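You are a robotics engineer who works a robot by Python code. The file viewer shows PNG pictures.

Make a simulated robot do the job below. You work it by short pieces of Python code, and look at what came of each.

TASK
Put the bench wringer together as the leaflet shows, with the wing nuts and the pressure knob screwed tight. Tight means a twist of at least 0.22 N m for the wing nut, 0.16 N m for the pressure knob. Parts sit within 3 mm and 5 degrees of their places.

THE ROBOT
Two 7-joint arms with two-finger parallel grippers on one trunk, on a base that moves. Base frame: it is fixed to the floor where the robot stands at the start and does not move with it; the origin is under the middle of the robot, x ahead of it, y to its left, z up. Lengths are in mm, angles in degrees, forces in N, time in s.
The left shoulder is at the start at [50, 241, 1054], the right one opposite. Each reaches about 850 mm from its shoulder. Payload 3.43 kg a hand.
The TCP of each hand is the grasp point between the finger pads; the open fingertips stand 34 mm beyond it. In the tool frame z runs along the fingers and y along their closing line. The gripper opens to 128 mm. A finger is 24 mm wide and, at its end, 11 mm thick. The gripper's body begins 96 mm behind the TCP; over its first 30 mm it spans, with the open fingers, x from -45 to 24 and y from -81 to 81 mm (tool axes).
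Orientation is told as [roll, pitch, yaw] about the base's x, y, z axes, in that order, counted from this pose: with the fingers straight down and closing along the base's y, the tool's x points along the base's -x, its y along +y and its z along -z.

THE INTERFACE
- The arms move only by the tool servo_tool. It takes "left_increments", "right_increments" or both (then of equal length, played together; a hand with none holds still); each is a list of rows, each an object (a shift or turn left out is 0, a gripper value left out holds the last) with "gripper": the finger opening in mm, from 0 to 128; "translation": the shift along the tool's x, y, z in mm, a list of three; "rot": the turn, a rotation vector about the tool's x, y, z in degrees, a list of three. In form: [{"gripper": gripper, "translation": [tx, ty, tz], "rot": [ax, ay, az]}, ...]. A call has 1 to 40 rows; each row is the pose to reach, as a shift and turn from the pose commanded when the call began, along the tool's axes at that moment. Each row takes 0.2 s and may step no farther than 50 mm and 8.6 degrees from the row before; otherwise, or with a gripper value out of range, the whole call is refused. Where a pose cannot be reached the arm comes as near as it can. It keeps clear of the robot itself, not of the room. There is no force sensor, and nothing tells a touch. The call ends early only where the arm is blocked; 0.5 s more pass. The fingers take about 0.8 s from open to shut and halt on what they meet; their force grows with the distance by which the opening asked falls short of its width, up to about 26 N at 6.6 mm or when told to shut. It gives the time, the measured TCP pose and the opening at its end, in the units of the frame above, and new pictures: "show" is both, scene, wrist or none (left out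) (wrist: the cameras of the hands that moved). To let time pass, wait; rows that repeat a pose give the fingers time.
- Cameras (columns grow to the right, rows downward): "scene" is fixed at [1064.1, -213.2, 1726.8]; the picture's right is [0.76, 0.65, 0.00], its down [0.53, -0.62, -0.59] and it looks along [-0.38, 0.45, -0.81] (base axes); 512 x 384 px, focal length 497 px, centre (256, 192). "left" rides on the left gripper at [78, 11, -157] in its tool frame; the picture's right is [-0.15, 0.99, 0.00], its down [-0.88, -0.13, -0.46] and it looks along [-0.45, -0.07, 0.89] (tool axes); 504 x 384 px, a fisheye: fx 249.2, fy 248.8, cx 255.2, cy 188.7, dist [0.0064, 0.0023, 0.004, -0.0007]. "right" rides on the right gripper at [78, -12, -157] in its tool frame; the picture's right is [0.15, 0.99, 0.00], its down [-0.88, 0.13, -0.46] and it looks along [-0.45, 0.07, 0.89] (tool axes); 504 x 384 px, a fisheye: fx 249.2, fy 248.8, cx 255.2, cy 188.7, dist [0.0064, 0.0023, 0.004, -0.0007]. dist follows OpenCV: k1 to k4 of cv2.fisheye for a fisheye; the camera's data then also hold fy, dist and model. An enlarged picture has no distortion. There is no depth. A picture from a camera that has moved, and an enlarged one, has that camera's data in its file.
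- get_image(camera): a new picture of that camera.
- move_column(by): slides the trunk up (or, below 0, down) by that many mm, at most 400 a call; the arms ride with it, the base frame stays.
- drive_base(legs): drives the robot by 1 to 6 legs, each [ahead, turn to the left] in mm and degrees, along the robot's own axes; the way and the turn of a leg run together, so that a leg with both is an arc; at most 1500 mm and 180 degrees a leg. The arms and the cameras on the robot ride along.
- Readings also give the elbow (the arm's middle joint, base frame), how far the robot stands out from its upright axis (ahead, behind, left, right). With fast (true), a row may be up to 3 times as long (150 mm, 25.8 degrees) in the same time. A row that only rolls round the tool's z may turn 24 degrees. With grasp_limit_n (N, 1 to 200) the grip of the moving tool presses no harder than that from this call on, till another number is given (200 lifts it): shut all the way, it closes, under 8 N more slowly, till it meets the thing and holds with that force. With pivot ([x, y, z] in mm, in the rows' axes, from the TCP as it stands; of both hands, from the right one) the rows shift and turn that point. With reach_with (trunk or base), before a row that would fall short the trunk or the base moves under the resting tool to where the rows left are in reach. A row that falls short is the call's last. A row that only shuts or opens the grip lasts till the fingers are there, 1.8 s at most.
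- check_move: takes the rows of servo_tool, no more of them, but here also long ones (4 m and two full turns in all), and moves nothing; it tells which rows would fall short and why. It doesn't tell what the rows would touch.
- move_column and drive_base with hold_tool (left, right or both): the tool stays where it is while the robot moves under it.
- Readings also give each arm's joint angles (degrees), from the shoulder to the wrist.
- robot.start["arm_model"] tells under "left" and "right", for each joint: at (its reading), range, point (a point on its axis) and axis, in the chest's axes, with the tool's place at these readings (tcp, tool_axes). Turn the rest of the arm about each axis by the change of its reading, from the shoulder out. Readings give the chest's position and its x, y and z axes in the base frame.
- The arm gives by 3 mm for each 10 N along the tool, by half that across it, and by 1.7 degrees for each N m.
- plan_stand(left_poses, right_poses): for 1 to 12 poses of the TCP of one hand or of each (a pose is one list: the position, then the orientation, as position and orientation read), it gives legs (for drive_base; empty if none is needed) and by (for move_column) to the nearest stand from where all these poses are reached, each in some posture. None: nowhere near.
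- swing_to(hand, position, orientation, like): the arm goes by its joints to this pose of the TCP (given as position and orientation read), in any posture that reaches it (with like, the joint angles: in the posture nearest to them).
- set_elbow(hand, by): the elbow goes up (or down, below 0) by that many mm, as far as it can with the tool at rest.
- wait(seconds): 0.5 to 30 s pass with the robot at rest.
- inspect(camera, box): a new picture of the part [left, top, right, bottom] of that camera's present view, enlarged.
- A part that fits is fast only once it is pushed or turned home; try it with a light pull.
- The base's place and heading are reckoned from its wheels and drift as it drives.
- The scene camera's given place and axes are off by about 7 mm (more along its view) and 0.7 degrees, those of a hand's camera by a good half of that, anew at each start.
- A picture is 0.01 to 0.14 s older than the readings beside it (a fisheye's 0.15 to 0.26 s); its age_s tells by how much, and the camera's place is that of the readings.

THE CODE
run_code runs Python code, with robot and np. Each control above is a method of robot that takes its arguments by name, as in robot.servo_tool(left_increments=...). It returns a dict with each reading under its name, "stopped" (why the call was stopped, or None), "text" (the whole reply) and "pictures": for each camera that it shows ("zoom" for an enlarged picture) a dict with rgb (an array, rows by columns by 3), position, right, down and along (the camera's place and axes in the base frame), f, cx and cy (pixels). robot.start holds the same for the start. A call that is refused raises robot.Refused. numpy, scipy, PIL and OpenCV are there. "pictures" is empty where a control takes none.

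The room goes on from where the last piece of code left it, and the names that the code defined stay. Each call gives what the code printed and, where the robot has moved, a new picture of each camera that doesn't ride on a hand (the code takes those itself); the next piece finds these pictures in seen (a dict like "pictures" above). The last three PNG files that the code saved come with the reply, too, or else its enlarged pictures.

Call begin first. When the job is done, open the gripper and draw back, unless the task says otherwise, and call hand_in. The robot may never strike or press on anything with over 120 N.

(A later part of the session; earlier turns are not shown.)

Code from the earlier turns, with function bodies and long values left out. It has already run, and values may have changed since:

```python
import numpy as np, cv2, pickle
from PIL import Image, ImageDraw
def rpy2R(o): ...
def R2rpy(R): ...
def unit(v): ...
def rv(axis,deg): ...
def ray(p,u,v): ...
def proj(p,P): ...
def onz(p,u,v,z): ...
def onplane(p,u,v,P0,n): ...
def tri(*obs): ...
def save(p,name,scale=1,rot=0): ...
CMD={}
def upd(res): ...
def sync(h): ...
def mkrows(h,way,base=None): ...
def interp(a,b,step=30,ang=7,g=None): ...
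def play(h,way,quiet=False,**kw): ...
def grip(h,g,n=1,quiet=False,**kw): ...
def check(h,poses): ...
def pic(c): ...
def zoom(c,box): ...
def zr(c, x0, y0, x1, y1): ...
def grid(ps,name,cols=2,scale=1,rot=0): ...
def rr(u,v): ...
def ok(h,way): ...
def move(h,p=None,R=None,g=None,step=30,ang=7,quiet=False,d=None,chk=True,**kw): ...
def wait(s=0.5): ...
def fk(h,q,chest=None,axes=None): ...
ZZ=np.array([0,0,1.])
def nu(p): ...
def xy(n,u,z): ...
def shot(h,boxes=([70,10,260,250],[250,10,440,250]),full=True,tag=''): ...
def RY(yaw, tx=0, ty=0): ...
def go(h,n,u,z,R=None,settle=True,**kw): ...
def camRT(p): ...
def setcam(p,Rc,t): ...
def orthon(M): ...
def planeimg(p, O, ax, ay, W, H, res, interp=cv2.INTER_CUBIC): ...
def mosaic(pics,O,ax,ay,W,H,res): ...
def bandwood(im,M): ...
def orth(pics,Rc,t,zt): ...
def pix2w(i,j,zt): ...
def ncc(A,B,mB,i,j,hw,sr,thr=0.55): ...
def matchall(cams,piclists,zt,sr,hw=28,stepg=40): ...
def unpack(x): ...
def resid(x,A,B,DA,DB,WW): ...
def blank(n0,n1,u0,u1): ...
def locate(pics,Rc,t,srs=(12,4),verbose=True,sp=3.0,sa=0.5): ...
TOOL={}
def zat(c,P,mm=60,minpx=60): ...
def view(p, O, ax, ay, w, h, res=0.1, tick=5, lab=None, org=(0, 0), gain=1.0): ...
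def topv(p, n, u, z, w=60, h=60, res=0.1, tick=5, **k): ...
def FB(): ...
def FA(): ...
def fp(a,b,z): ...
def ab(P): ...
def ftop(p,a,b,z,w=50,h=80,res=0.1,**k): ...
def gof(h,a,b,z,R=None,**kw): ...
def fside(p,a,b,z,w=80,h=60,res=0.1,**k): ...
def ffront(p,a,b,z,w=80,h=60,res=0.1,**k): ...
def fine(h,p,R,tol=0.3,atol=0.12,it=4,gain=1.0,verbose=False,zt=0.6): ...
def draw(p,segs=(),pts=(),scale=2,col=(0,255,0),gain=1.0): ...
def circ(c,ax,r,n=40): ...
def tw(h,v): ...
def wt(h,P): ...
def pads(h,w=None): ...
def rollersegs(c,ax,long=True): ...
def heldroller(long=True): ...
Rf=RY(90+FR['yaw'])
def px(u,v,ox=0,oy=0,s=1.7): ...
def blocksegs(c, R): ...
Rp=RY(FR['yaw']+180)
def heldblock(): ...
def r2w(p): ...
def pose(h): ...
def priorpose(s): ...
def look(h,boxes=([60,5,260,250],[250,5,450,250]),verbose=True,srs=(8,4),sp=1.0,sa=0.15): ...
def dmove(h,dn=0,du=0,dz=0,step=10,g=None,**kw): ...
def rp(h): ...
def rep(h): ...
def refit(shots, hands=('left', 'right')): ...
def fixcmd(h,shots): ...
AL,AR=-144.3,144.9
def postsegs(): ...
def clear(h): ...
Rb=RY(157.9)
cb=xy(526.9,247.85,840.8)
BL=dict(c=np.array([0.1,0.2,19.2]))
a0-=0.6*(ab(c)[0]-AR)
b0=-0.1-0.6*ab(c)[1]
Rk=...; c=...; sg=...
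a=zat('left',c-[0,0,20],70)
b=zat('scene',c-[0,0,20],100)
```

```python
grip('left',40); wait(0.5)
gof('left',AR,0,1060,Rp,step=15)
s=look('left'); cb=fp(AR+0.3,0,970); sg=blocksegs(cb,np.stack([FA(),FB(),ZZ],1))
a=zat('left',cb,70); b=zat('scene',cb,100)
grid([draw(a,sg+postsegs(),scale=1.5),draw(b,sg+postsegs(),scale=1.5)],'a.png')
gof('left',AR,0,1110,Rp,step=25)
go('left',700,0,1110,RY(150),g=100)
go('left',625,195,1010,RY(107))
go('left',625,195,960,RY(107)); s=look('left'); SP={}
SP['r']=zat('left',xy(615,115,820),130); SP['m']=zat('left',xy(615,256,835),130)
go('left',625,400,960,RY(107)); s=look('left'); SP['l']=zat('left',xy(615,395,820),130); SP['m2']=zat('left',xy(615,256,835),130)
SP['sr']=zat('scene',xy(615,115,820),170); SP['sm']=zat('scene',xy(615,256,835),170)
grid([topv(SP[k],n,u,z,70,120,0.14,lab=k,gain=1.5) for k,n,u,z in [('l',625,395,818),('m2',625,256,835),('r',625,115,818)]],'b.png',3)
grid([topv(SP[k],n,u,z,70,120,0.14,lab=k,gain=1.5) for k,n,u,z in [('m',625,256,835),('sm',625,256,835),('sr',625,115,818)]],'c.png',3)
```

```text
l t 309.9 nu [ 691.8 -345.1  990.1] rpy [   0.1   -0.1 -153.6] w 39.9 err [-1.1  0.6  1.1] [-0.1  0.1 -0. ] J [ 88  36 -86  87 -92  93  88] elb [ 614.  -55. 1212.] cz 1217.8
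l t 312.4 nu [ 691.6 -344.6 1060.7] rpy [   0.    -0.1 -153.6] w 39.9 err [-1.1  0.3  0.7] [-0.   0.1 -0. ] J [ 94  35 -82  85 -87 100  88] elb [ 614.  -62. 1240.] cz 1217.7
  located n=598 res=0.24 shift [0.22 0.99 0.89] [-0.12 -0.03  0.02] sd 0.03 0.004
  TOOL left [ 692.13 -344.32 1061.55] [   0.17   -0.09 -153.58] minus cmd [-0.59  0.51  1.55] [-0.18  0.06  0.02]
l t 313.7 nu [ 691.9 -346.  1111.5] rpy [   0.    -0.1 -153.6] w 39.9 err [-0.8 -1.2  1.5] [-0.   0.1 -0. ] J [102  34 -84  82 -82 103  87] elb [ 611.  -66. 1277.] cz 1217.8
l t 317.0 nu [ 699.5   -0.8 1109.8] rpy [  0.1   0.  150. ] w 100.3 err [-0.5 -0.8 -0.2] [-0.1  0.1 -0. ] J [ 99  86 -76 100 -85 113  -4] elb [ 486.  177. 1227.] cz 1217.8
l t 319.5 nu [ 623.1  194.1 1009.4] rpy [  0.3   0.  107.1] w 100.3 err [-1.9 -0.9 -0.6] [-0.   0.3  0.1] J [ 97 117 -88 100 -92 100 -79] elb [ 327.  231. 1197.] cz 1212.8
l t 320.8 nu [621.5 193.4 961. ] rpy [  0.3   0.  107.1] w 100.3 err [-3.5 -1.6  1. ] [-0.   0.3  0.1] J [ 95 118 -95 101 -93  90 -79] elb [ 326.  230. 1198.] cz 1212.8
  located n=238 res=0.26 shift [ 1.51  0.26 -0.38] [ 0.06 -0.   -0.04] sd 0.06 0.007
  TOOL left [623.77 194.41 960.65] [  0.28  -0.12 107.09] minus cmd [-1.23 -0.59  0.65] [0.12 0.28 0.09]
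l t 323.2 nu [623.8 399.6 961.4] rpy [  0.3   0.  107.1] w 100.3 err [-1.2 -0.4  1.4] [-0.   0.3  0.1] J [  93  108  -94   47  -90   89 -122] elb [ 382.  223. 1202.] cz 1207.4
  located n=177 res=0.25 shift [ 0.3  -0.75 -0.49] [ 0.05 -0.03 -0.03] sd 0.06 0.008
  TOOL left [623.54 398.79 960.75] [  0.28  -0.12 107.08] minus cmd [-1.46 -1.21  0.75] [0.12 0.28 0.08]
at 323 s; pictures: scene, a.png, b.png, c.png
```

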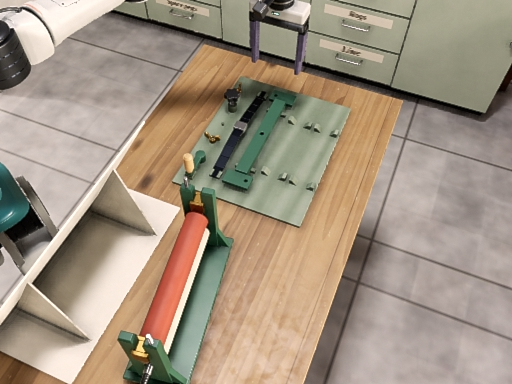

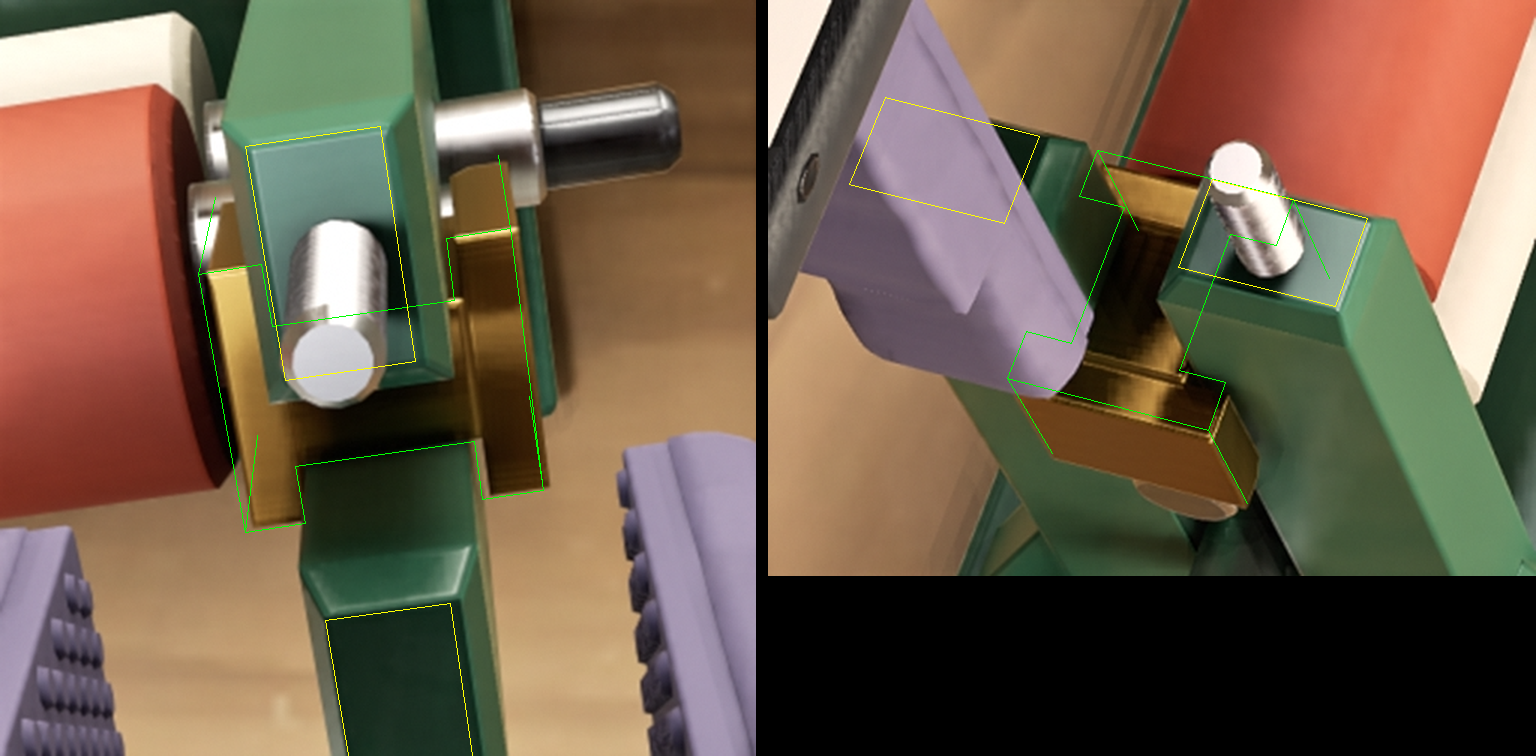

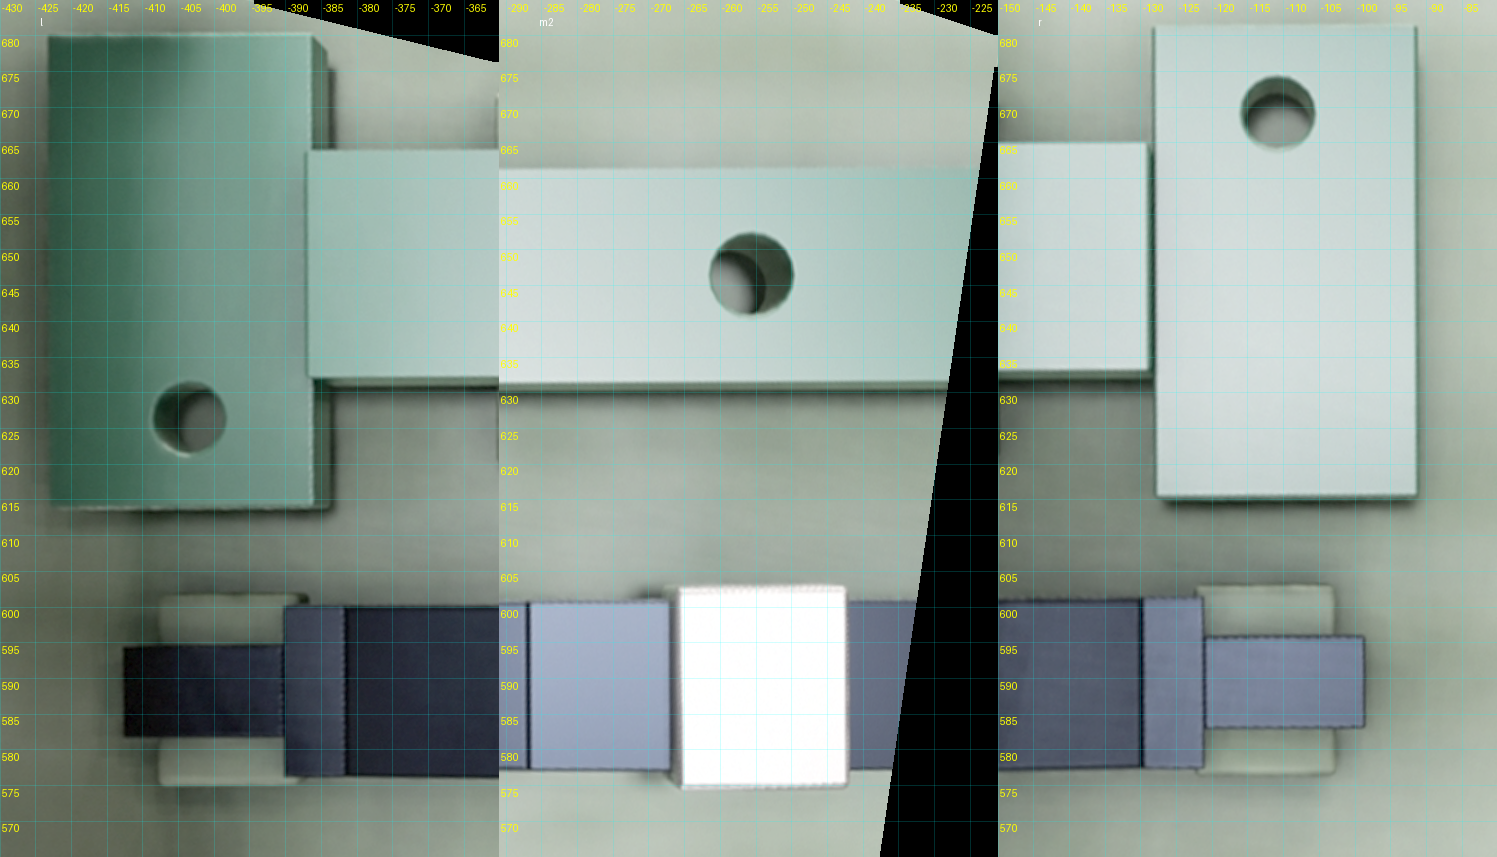

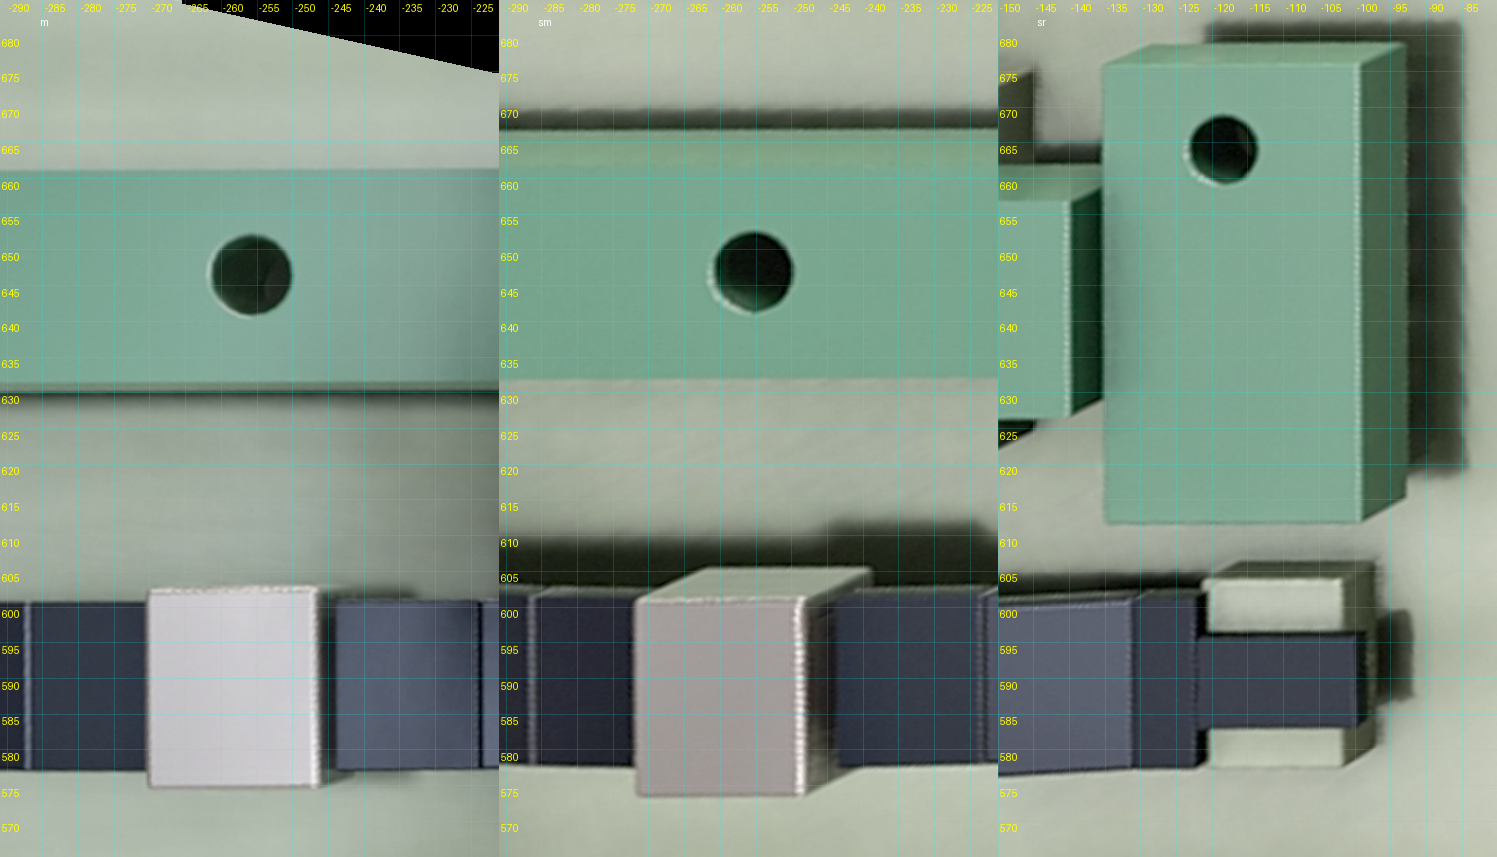

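```python
Rs=RY(107.27); cs=xy(589.0,255.7,840.8)
def springsegs(c,ax,ay,up):
    P=lambda x,y,z:c+ax*x+ay*y+up*z
    sg=[np.array([P(x,y,0) for x,y in[(-12,-13.8),(12,-13.8),(12,13.8),(-12,13.8),(-12,-13.8)]])]
    for s_ in(1,-1): sg.append(np.array([P(s_*x,y,-21.3) for x,y in[(126,-11.8),(134.4,-11.8),(134.4,-6.3),(156.8,-6.3),(156.8,6.3),(134.4,6.3),(134.4,11.8),(126,11.8)]]))
    return sg
go('left',590,256,930,Rs,g=42)
go('left',590,256.3,885,Rs)
s=look('left'); e=nu(TOOL['left'][0]-CMD['left'][0])
go('left',589-0.8*e[0],255.7-0.8*e[1],856,Rs,step=10)
s=look('left')
axs=-unit(xy(-0.0047,1,0)); ays=np.cross(ZZ,axs)
sg=springsegs(cs,axs,ays,ZZ)
grid([draw(zat('left',cs,70),pads('left')+sg,scale=1.6),draw(s['cf'],sg,scale=2)],'a.png')
print(wt('left',cs))
```

```text
l t 325.4 nu [589.6 255.5 930. ] rpy [  0.2   0.1 107.1] w 42.0 err [-0.4 -0.5  0. ] [-0.1  0.2 -0.2] J [  94  124 -100   95  -93   84  -91] elb [ 291.  234. 1199.] cz 1213.7
l t 326.9 nu [588.3 254.9 887.4] rpy [  0.2   0.1 107.1] w 42.0 err [-1.7 -1.4  2.4] [-0.1  0.2 -0.2] J [  96  123 -108   93  -94   77  -91] elb [ 299.  227. 1192.] cz 1215.0
  located n=118 res=0.18 shift [ 0.55 -0.95 -0.26] [ 0.1   0.03 -0.03] sd 0.08 0.013
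  TOOL left [589.11 254.08 886.45] [  0.18  -0.01 107.09] minus cmd [-0.89 -2.22  1.45] [ 0.01  0.18 -0.18]
l t 328.5 nu [587.1 256.5 855.1] rpy [  0.2   0.1 107.1] w 42.0 err [-2.6 -0.9 -0.9] [-0.1  0.2 -0.2] J [  96  122 -114   91  -94   71  -91] elb [ 303.  231. 1190.] cz 1215.0
  located n=95 res=0.19 shift [ 0.76 -0.95  0.82] [0.04 0.02 0.02] sd 0.13 0.022
  TOOL left [589.18 256.3  856.3 ] [  0.23   0.   107.1 ] minus cmd [-0.53 -1.17  0.3 ] [-0.    0.23 -0.17]
[ 0.6   0.12 15.5 ]
at 328 s; pictures: scene
```

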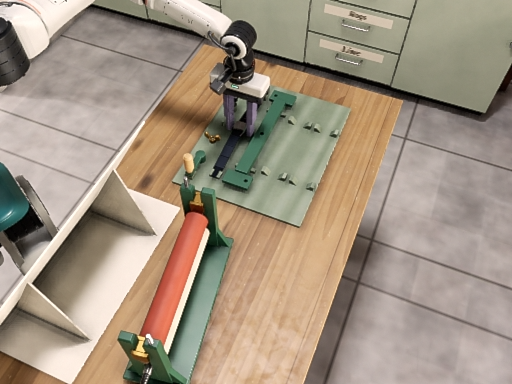

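```python
def grid(ps,name,cols=2,scale=1,rot=0):
    ims=[Image.fromarray((p['rgb'] if isinstance(p,dict) else p).astype('uint8')) for p in ps]
    if rot: ims=[i.rotate(rot,expand=True) for i in ims]
    ims=[i.resize((int(i.width*scale),int(i.height*scale)),Image.LANCZOS) for i in ims]
    w=max(i.width for i in ims);h=max(i.height for i in ims); rows=(len(ims)+cols-1)//cols
    G=Image.new('RGB',(w*cols,h*rows))
    for k,i in enumerate(ims): G.paste(i,((k%cols)*w,(k//cols)*h))
    if max(G.size)>1990:
        f=1990/max(G.size); G=G.resize((int(G.width*f),int(G.height*f)),Image.LANCZOS); print('grid shrunk',f)
    G.save(name)
grid([draw(zat('left',cs,70),pads('left')+sg,scale=1.4),draw(s['cf'],sg,scale=1.6)],'a.png')
```

```text
at 328 s; pictures: a.png
```

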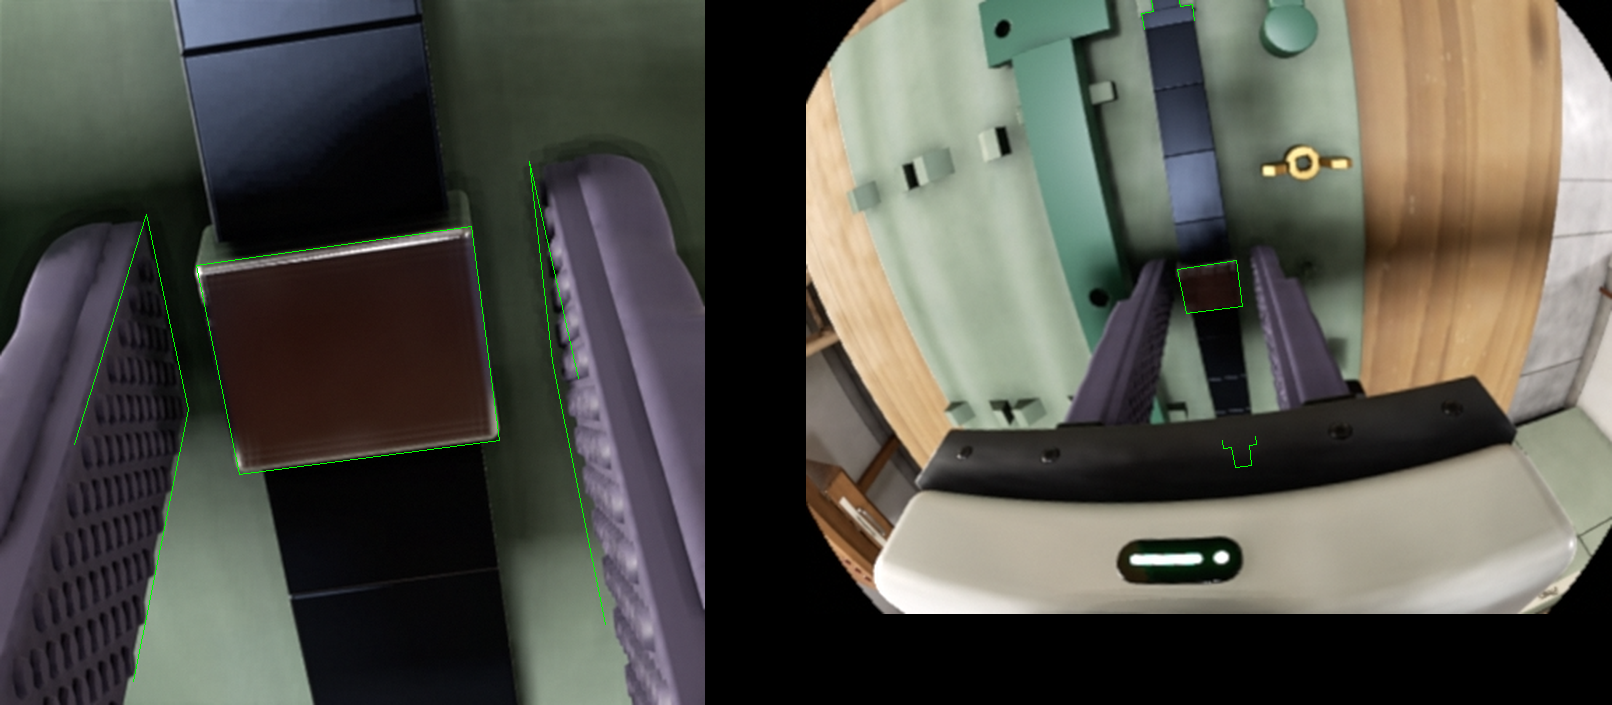

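```python
SPR=dict(c=np.array([0.6,0.25,15.5]),R=TOOL['left'][1].T@np.stack([axs,ays,ZZ],1))
grip('left',0); wait(0.5)
dmove('left',dz=40,step=8)
go('left',640,256,1110,Rs,step=20)
go('left',700,30,1110,Rf,step=25)
gof('left',0,0,1110,Rf,step=25)
gof('left',-0.3,0,1075,Rf,step=10)
gof('left',-0.3,0,1052,Rf,step=6)
s=look('left')
def heldspring():
    c=tw('left',SPR['c']); R=TOOL['left'][1]@SPR['R']; return c,R,springsegs(c,R[:,0],R[:,1],R[:,2])
c,R,sg=heldspring(); er=c+R@[145,0,-21.3]; el=c+R@[-145,0,-21.3]; print(ab(c),ab(er),ab(el)); sg+=postsegs()
grid([draw(zat('scene',er,100),sg,scale=1.8),draw(zat('scene',el,100),sg,scale=1.8),draw(zat('left',er,80),sg,scale=1.4)],'a.png')
```

```text
l t 329.4 nu [587.2 256.5 855.2] rpy [  0.2   0.1 107.5] w 27.7 err [-2.5 -1.  -0.8] [-0.1  0.2  0.2] J [  96  121 -114   91  -94   71  -91] elb [ 303.  231. 1190.] cz 1215.0
l t 331.8 nu [588.4 257.5 896.5] rpy [  0.2   0.1 107.6] w 27.7 err [-1.3  0.   0.5] [-0.1  0.2  0.3] J [  93  123 -105   94  -92   78  -90] elb [ 296.  231. 1193.] cz 1207.8
l t 334.9 nu [ 637.3  256.1 1109.5] rpy [  0.2   0.1 107.6] w 27.7 err [-2.7  0.1 -0.5] [-0.1  0.2  0.3] J [ 71 114 -56  80 -85 107 -92] elb [ 355.  225. 1258.] cz 1211.7
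l t 338.0 nu [ 698.8   30.5 1110. ] rpy [  0.1   0.1 116.5] w 27.7 err [-1.2  0.5  0. ] [-0.1  0.1  0.1] J [ 14 101   1  98 -77 104 -44] elb [ 454.  188. 1273.] cz 1212.1
l t 341.0 nu [ 669.8 -202.7 1111.3] rpy [  0.2   0.  116.5] w 27.7 err [ 0.8 -0.8  1.3] [-0.   0.2  0.1] J [-28 136  31 104 -52  76 -20] elb [ 512.   48. 1404.] cz 1212.1
l t 342.7 nu [ 668.4 -202.7 1075.2] rpy [  0.2   0.1 116.5] w 27.7 err [-0.6 -1.1  0.2] [-0.1  0.2  0.1] J [-31 135  29 107 -55  71 -18] elb [ 520.   45. 1401.] cz 1212.1
l t 344.4 nu [ 668.6 -201.3 1052.8] rpy [  0.2   0.1 116.5] w 27.7 err [-0.4  0.3  0.8] [-0.1  0.2  0.1] J [-33 135  28 108 -57  68 -17] elb [ 527.   41. 1393.] cz 1212.1
  located n=233 res=0.22 shift [-0.46 -0.53 -0.52] [ 0.02 -0.06 -0.02] sd 0.09 0.011
  TOOL left [ 668.63 -201.52 1051.98] [  0.11   0.05 116.52] minus cmd [-0.37  0.06 -0.02] [-0.06  0.1   0.12]
[   0.19   -0.64 1036.49] [ 145.21    0.15 1015.3 ] [-144.79   -1.34 1015.07]
at 344 s; pictures: scene, a.png
```

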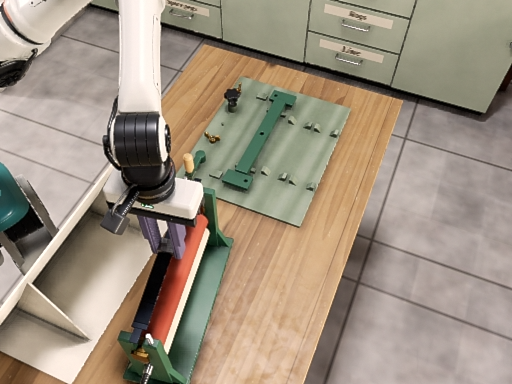

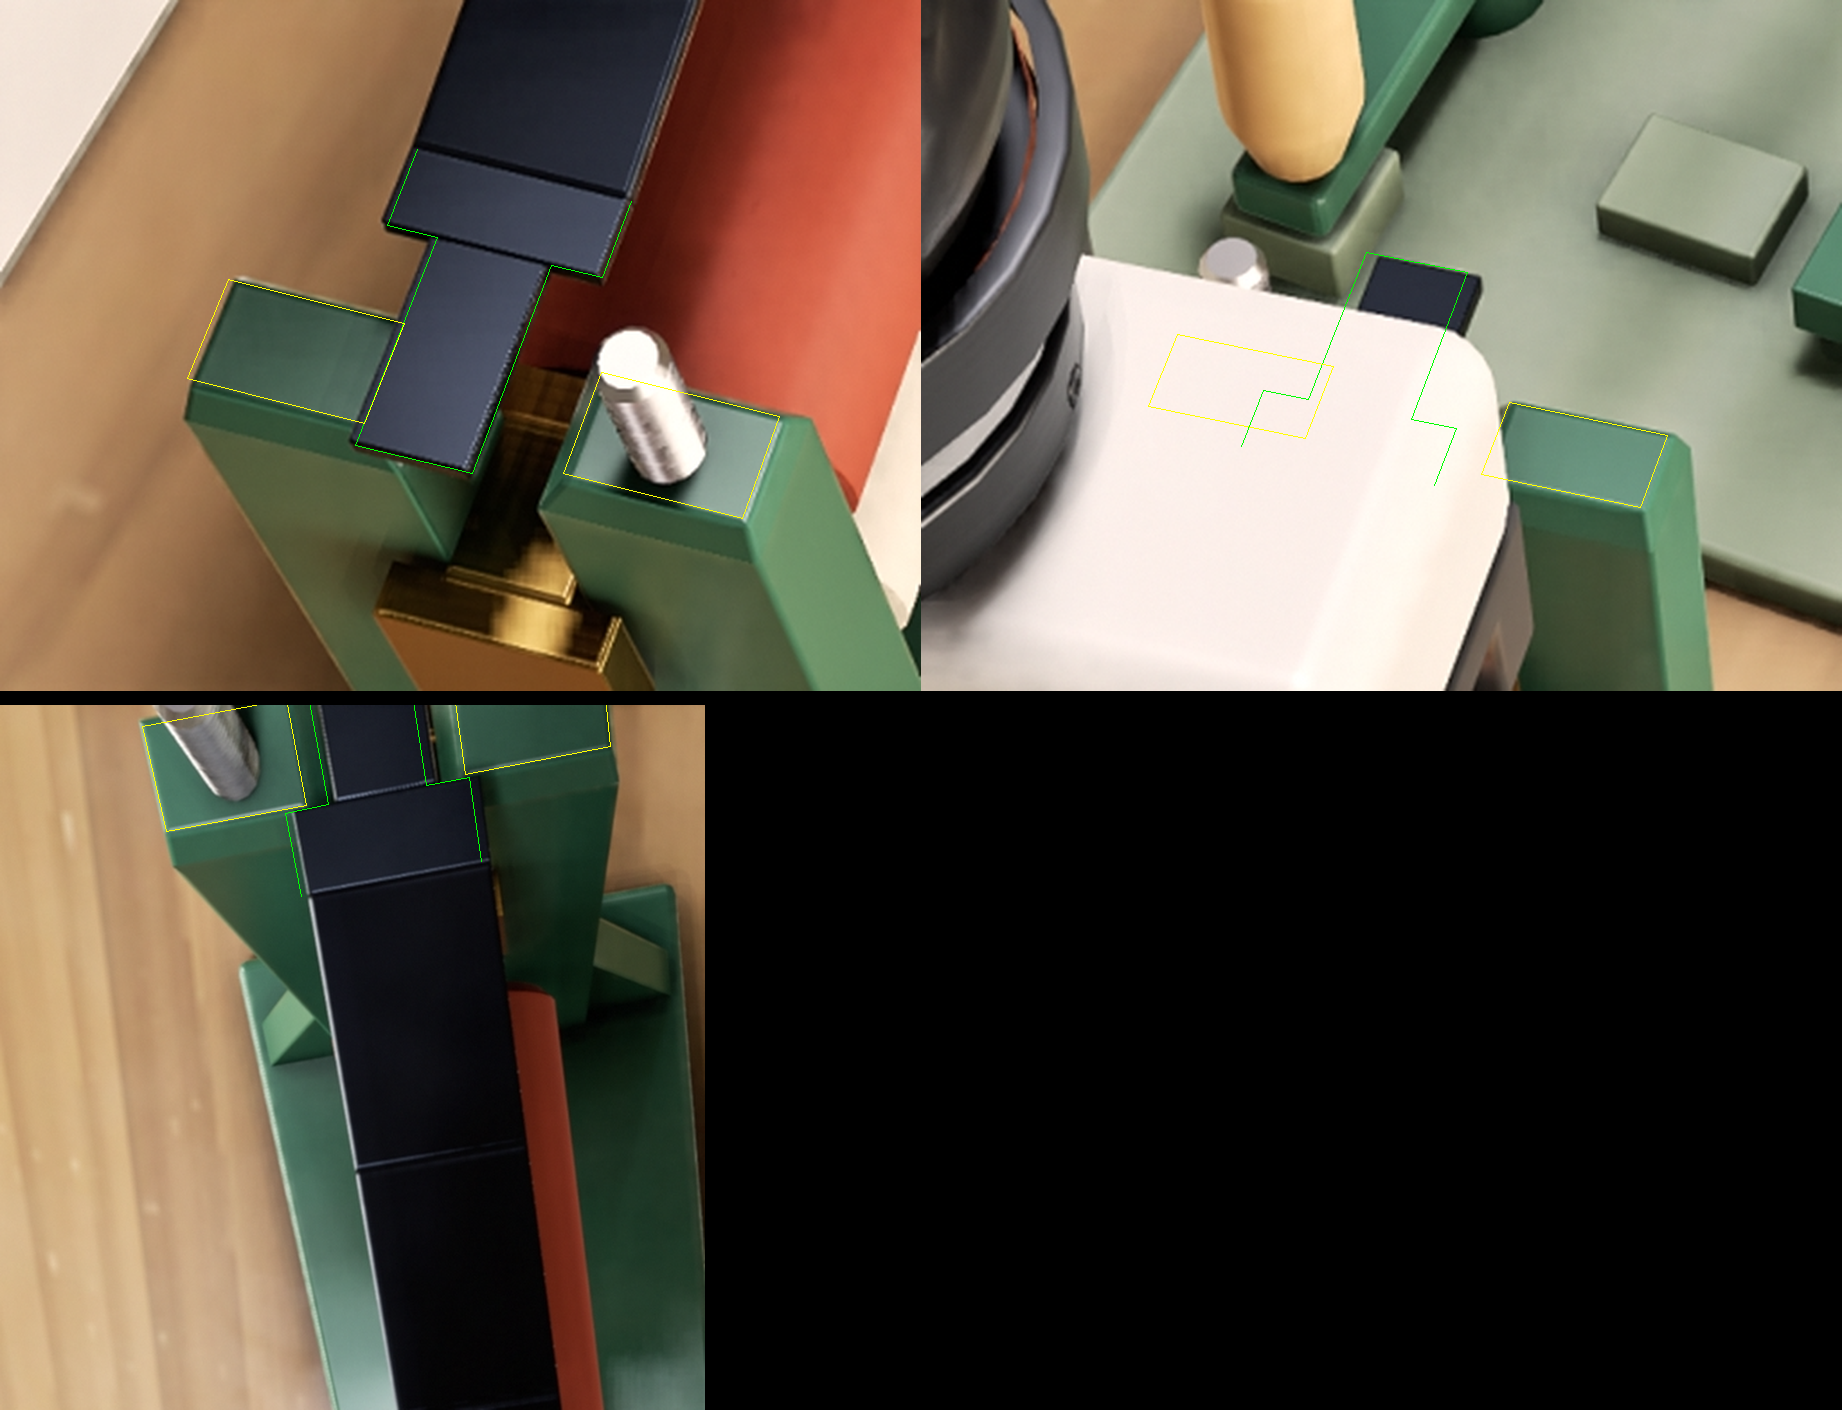

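```python
SPR['R']=np.diag([1.,-1,-1])
for z in (1025,1013,1009.5):
    gof('left',-0.2,0.5,z,Rf,step=4 if z>1010 else 2)
    s=look('left'); c,R,sg=heldspring(); er=c+R@[145,0,-21.3]; el=c+R@[-145,0,-21.3]; print(ab(c),ab(er),ab(el))
    if abs(TOOL['left'][0][2]-z)>2: print('held up'); break
sg+=postsegs()
grid([draw(zat('scene',er,100),sg,scale=1.8),draw(zat('left',er,80),sg,scale=1.4)],'a.png')
```

```text
l t 346.6 nu [ 669.1 -201.3 1026.8] rpy [  0.1   0.1 116.5] w 27.7 err [-0.4  0.3  1.8] [-0.1  0.1  0.1] J [-37 135  28 109 -60  64 -16] elb [ 536.   42. 1383.] cz 1212.7
  located n=221 res=0.21 shift [-0.29 -0.46 -0.38] [0.03 0.02 0.  ] sd 0.09 0.012
  TOOL left [ 668.78 -202.21 1026.74] [  0.1    0.06 116.53] minus cmd [-0.73 -0.61  1.74] [-0.07  0.09  0.13]
[   0.9    -0.59 1011.25] [145.93  -0.3  990.1 ] [-144.07   -0.96  989.8 ]
l t 348.1 nu [ 668.6 -202.7 1013. ] rpy [  0.2   0.1 116.5] w 27.7 err [-0.9 -1.1  0. ] [-0.1  0.2  0.1] J [-38 135  27 109 -61  62 -15] elb [ 541.   40. 1377.] cz 1212.7
  located n=211 res=0.20 shift [0.25 0.04 0.68] [ 0.05 -0.06  0.  ] sd 0.1 0.015
  TOOL left [ 668.93 -202.46 1013.33] [  0.11   0.05 116.52] minus cmd [-0.58 -0.87  0.33] [-0.07  0.1   0.12]
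[  1.18  -0.49 997.83] [146.19  -0.22 976.66] [-143.8    -0.84  976.4 ]
l t 349.3 nu [ 668.2 -201.4 1010.9] rpy [  0.2   0.1 116.5] w 27.7 err [-1.3  0.2  1.4] [-0.1  0.2  0.1] J [-39 135  27 109 -61  62 -15] elb [ 542.   38. 1377.] cz 1212.7
  located n=208 res=0.21 shift [ 0.19 -0.84 -0.16] [ 0.02 -0.04  0.04] sd 0.11 0.016
  TOOL left [ 669.05 -202.4  1010.23] [  0.09   0.06 116.53] minus cmd [-0.46 -0.8   0.73] [-0.08  0.08  0.13]
[  1.13  -0.36 994.73] [146.16  -0.07 973.58] [-143.84   -0.72  973.27]
at 349 s; pictures: scene, a.png
```

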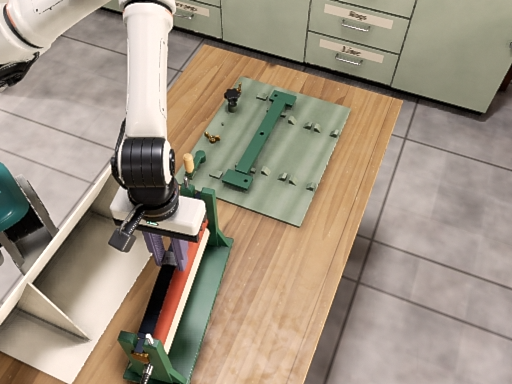

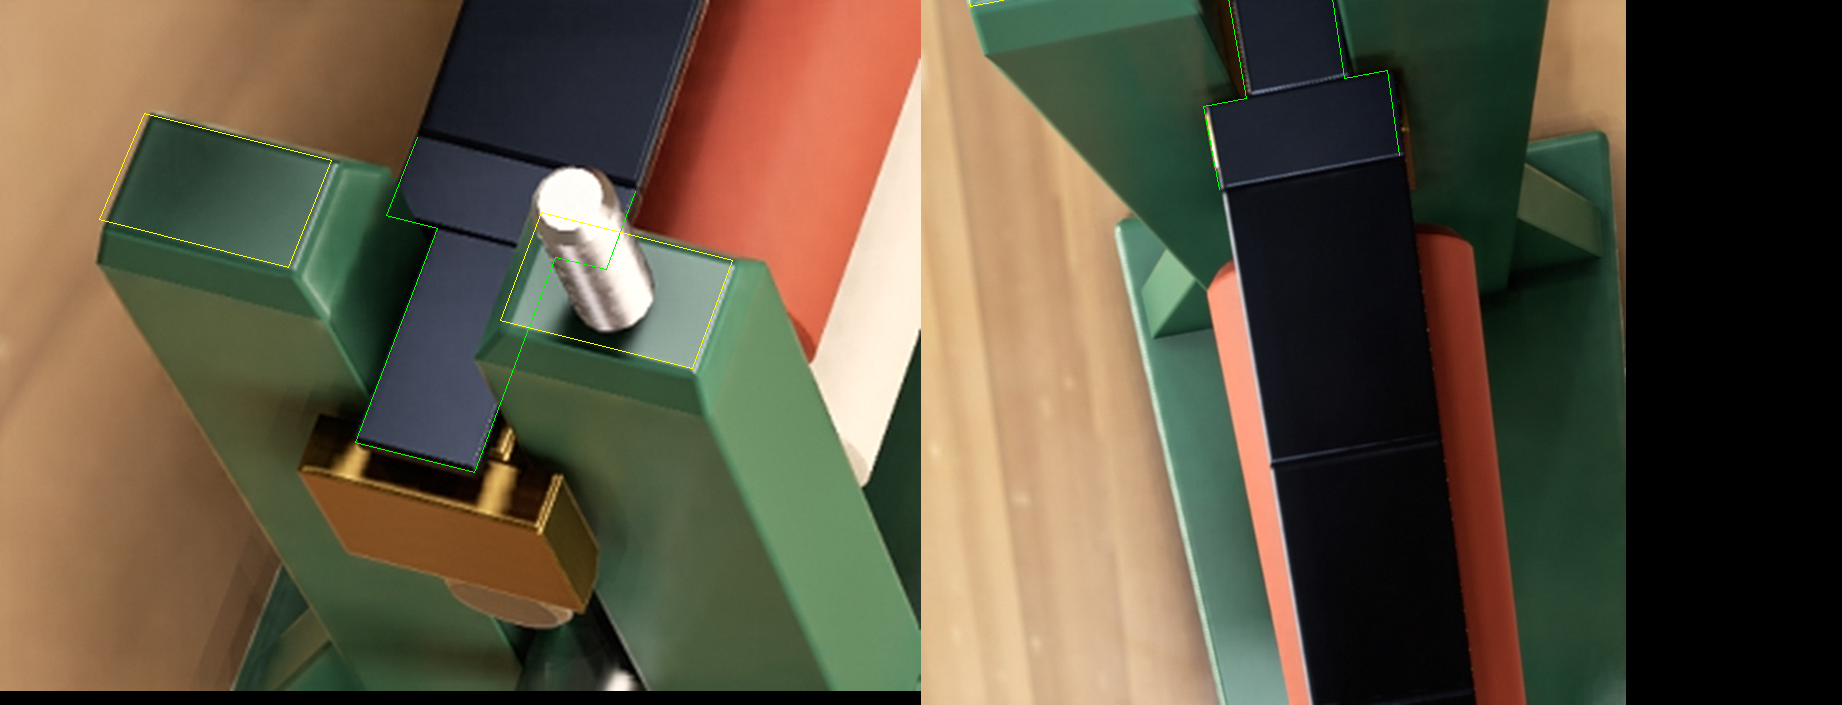

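```python
gof('left',-1.0,0.6,1008.5,Rf,step=2)
s=look('left'); c,R,sg=heldspring(); print(ab(c))
grip('left',44); wait(0.5)
gof('left',-1,0.5,1110,Rf,step=20)
s=look('left'); cS=fp(0.3,0,994.3); sg=springsegs(cS,FA(),FB(),ZZ)+postsegs()
grid([draw(zat('scene',fp(145,0,973),100),sg,scale=1.4),draw(zat('left',cS,80),sg,scale=1.1),draw(zat('scene',fp(-145,0,973),100),sg,scale=1.4),draw(zat('left',fp(145,0,973),80),sg,scale=1.1)],'a.png')
go('left',700,30,1110,Rf)
Rbar=RY(107.24)
go('left',647.5,256.5,950,Rbar)
go('left',647.5,256.5,885,Rbar)
s=look('left')
```

```text
l t 350.5 nu [ 667.3 -201.5 1009.8] rpy [  0.2   0.1 116.5] w 27.7 err [-2.2 -0.7  1.3] [-0.1  0.2  0.1] J [-39 135  27 109 -62  62 -15] elb [ 544.   38. 1377.] cz 1212.7
  located n=206 res=0.19 shift [ 0.63 -0.46 -0.69] [ 0.03 -0.04  0.05] sd 0.1 0.014
  TOOL left [ 668.79 -201.4  1008.72] [  0.1    0.08 116.54] minus cmd [-0.69 -0.61  0.22] [-0.09  0.08  0.14]
[  0.11  -0.46 993.22]
l t 351.2 nu [ 667.4 -201.7 1010.3] rpy [  0.1   0.1 116.5] w 43.4 err [-2.1 -0.9  1.8] [-0.1  0.1  0.1] J [-39 135  27 109 -62  62 -15] elb [ 542.   39. 1379.] cz 1212.7
l t 353.9 nu [ 667.9 -200.1 1112.2] rpy [  0.2   0.1 116.5] w 43.4 err [-1.5  0.7  2.2] [-0.1  0.2  0.1] J [-28 135  31 104 -52  76 -20] elb [ 513.   49. 1406.] cz 1212.7
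  located n=296 res=0.24 shift [ 0.12  0.17 -0.52] [ 0.03 -0.04  0.01] sd 0.08 0.009
  TOOL left [ 668.77 -200.6  1110.84] [  0.11   0.07 116.52] minus cmd [-0.61  0.2   0.84] [-0.09  0.1   0.12]
l t 356.5 nu [ 697.9   30.8 1111.1] rpy [  0.1   0.1 116.5] w 43.4 err [-2.1  0.8  1.1] [-0.1  0.1  0.1] J [ 14 105  -3  98 -74  99 -45] elb [ 445.  186. 1292.] cz 1213.0
l t 359.4 nu [644.9 255.4 951.6] rpy [  0.   -0.1 107.5] w 43.4 err [-2.6 -1.1  1.6] [0.1 0.  0.3] J [ 42 116 -74  85 -66  65 -95] elb [ 373.  209. 1308.] cz 1215.0
l t 360.9 nu [644.2 255.8 886.8] rpy [  0.   -0.1 107.5] w 43.4 err [-3.3 -0.7  1.8] [0.1 0.  0.3] J [ 41 110 -81  82 -66  56 -96] elb [ 398.  207. 1285.] cz 1215.0
  located n=129 res=0.18 shift [ 1.44 -1.13 -0.01] [0.01 0.06 0.04] sd 0.05 0.007
  TOOL left [645.77 254.92 886.6 ] [  0.11  -0.15 107.52] minus cmd [-1.73 -1.58  1.6 ] [0.15 0.11 0.28]
at 361 s; pictures: scene, a.png
```

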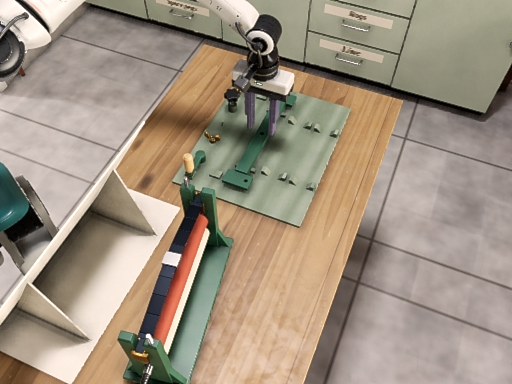

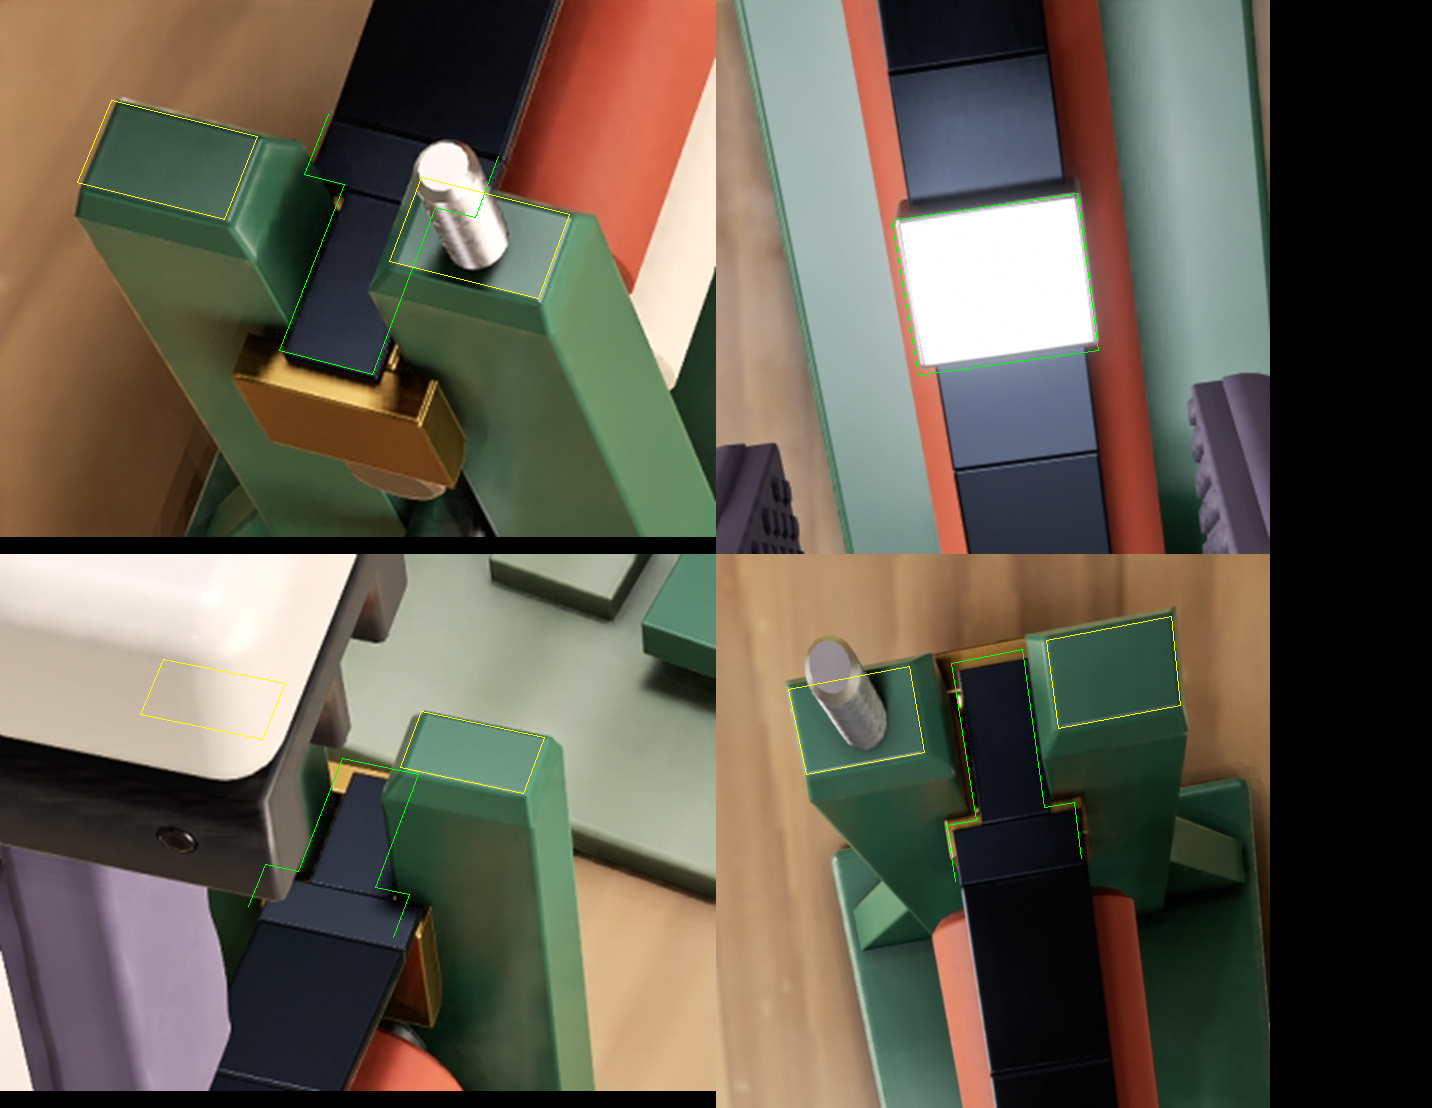

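```python
e=nu(TOOL['left'][0]-CMD['left'][0]); cbar=xy(646.6,255.8,835)
go('left',646.6-e[0],255.8-e[1],851-e[2],Rbar,step=10)
s=look('left')
def barsegs(c,R):
    P=lambda x,y,z:c+R@np.array([x,y,z])
    sg=[circ(c,R[:,2],5.7),circ(P(144.7,20.1,-6.8),R[:,2],5),circ(P(-144.7,-20.1,-6.8),R[:,2],5),np.array([P(x,y,0) for x,y in[(-126,-15),(126,-15),(126,15),(-126,15),(-126,-15)]])]
    for s_ in(1,-1): sg.append(np.array([P(s_*x,y,-6.8) for x,y in[(127.7,-32),(163.3,-32),(163.3,32),(127.7,32),(127.7,-32)]]))
    return sg
axs=-unit(xy(-0.0042,1,0)); ays=np.cross(ZZ,axs); RB0=np.stack([axs,ays,ZZ],1)
sg=barsegs(cbar,RB0)
grid([draw(zat('left',cbar,70),pads('left')+sg,scale=1.2),draw(zat('left',cbar+axs*140,90),sg,scale=1.2),draw(zat('scene',cbar+axs*140,110),sg,scale=1.2)],'a.png',3)
print(wt('left',cbar))
```

```text
l t 362.7 nu [645.9 256.  849.6] rpy [  0.   -0.1 107.5] w 43.4 err [-2.5 -1.4  0.2] [0.1 0.  0.3] J [ 40 106 -85  80 -65  51 -96] elb [ 409.  206. 1268.] cz 1215.0
  located n=86 res=0.19 shift [ 0.48 -0.9   0.43] [0.05 0.06 0.06] sd 0.11 0.017
  TOOL left [645.9  255.61 850.09] [  0.1   -0.16 107.52] minus cmd [-2.43 -1.77  0.7 ] [0.15 0.1  0.28]
[-0.14 -0.73 15.09]
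at 363 s; pictures: scene, a.png
```

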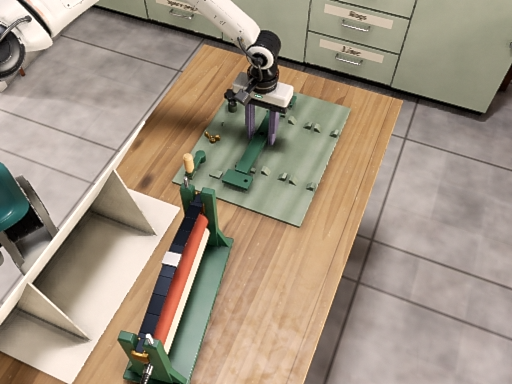

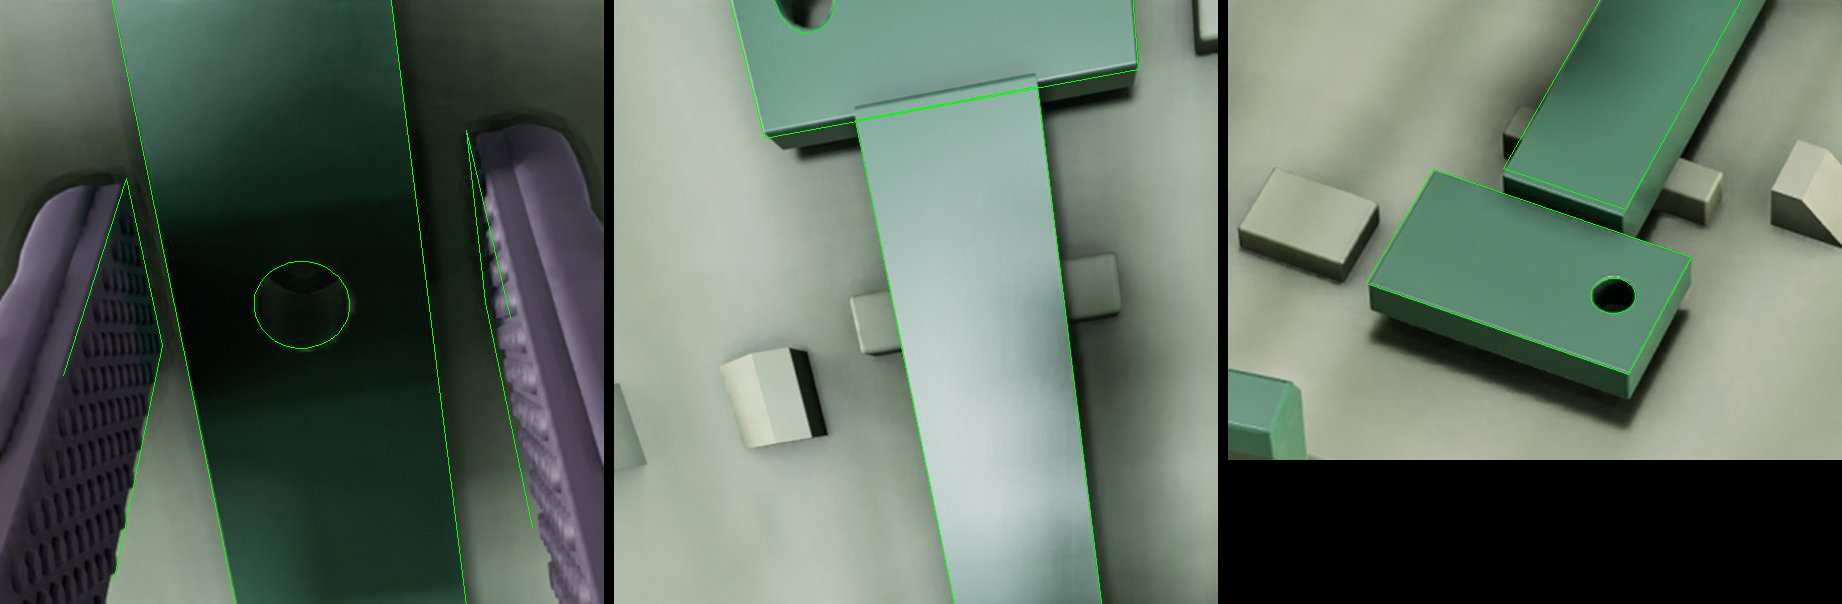

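```python
BAR=dict(c=np.array([-0.14,0.25,15.1]),R=np.diag([1.,-1,-1]))
grip('left',0); wait(0.5)
dmove('left',dz=40,step=8)
go('left',660,256,1110,Rbar,step=20)
go('left',700,30,1110,Rf,step=25)
gof('left',0,0,1110,Rf,step=25)
gof('left',0.2,0.7,1065,Rf,step=8)
s=look('left')
def heldbar():
    c=tw('left',BAR['c']); R=TOOL['left'][1]@BAR['R']; return c,R,barsegs(c,R)
def studsegs(): return [(circ(fp(AL,-20,1026),ZZ,3),(255,255,0)),(circ(fp(AR+0.1,20,1026),ZZ,3),(255,255,0))]
c,R,sg=heldbar(); er=c+R@[144.7,20.1,-16.8]; el=c+R@[-144.7,-20.1,-16.8]; print(ab(c),ab(er),ab(el)); sg+=studsegs()+postsegs()
grid([draw(zat('scene',er,100),sg,scale=1.8),draw(zat('scene',el,100),sg,scale=1.8),draw(zat('left',er,80),sg,scale=1.4)],'a.png')
```

```text
l t 363.7 nu [646.3 256.  849.8] rpy [  0.   -0.2 107.5] w 29.7 err [-2.  -1.4  0.4] [0.2 0.  0.3] J [ 40 106 -85  80 -65  51 -96] elb [ 411.  209. 1266.] cz 1215.0
l t 366.1 nu [646.7 257.6 889.5] rpy [  0.1  -0.1 107.5] w 29.7 err [-1.7  0.2  0.1] [0.1 0.1 0.3] J [ 41 111 -80  82 -66  57 -96] elb [ 391.  212. 1280.] cz 1210.3
l t 369.4 nu [ 657.9  257.4 1110.4] rpy [  0.1  -0.1 107.5] w 29.7 err [-2.1  1.4  0.4] [0.1 0.1 0.3] J [ 38 121 -48  76 -65  90 -97] elb [ 363.  202. 1336.] cz 1213.3
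l t 372.5 nu [ 698.9   29.4 1109.9] rpy [  0.3   0.2 116.4] w 29.7 err [-1.1 -0.6 -0.1] [-0.2  0.3 -0. ] J [ 11 116 -10  98 -64  88 -50] elb [ 429.  171. 1346.] cz 1213.3
l t 375.6 nu [ 669.4 -202.9 1110.8] rpy [  0.1  -0.1 116.5] w 29.7 err [ 0.3 -1.   0.8] [0.1 0.1 0.1] J [-28 136  31 104 -52  76 -20] elb [ 513.   47. 1408.] cz 1212.8
l t 377.8 nu [ 669.5 -202.1 1065.6] rpy [  0.1  -0.1 116.5] w 29.7 err [-0.3 -0.1  0.6] [0.1 0.1 0.1] J [-32 135  28 107 -56  70 -18] elb [ 522.   44. 1395.] cz 1212.8
  located n=238 res=0.23 shift [ 0.11 -0.28 -0.37] [ 0.02 -0.01  0.04] sd 0.08 0.01
  TOOL left [ 669.45 -201.79 1065.02] [  0.11  -0.09 116.51] minus cmd [-0.32  0.17  0.02] [0.07 0.12 0.11]
[  -0.18    0.13 1049.92] [ 144.46   20.49 1032.86] [-144.86  -20.28 1033.37]
at 378 s; pictures: scene, a.png
```

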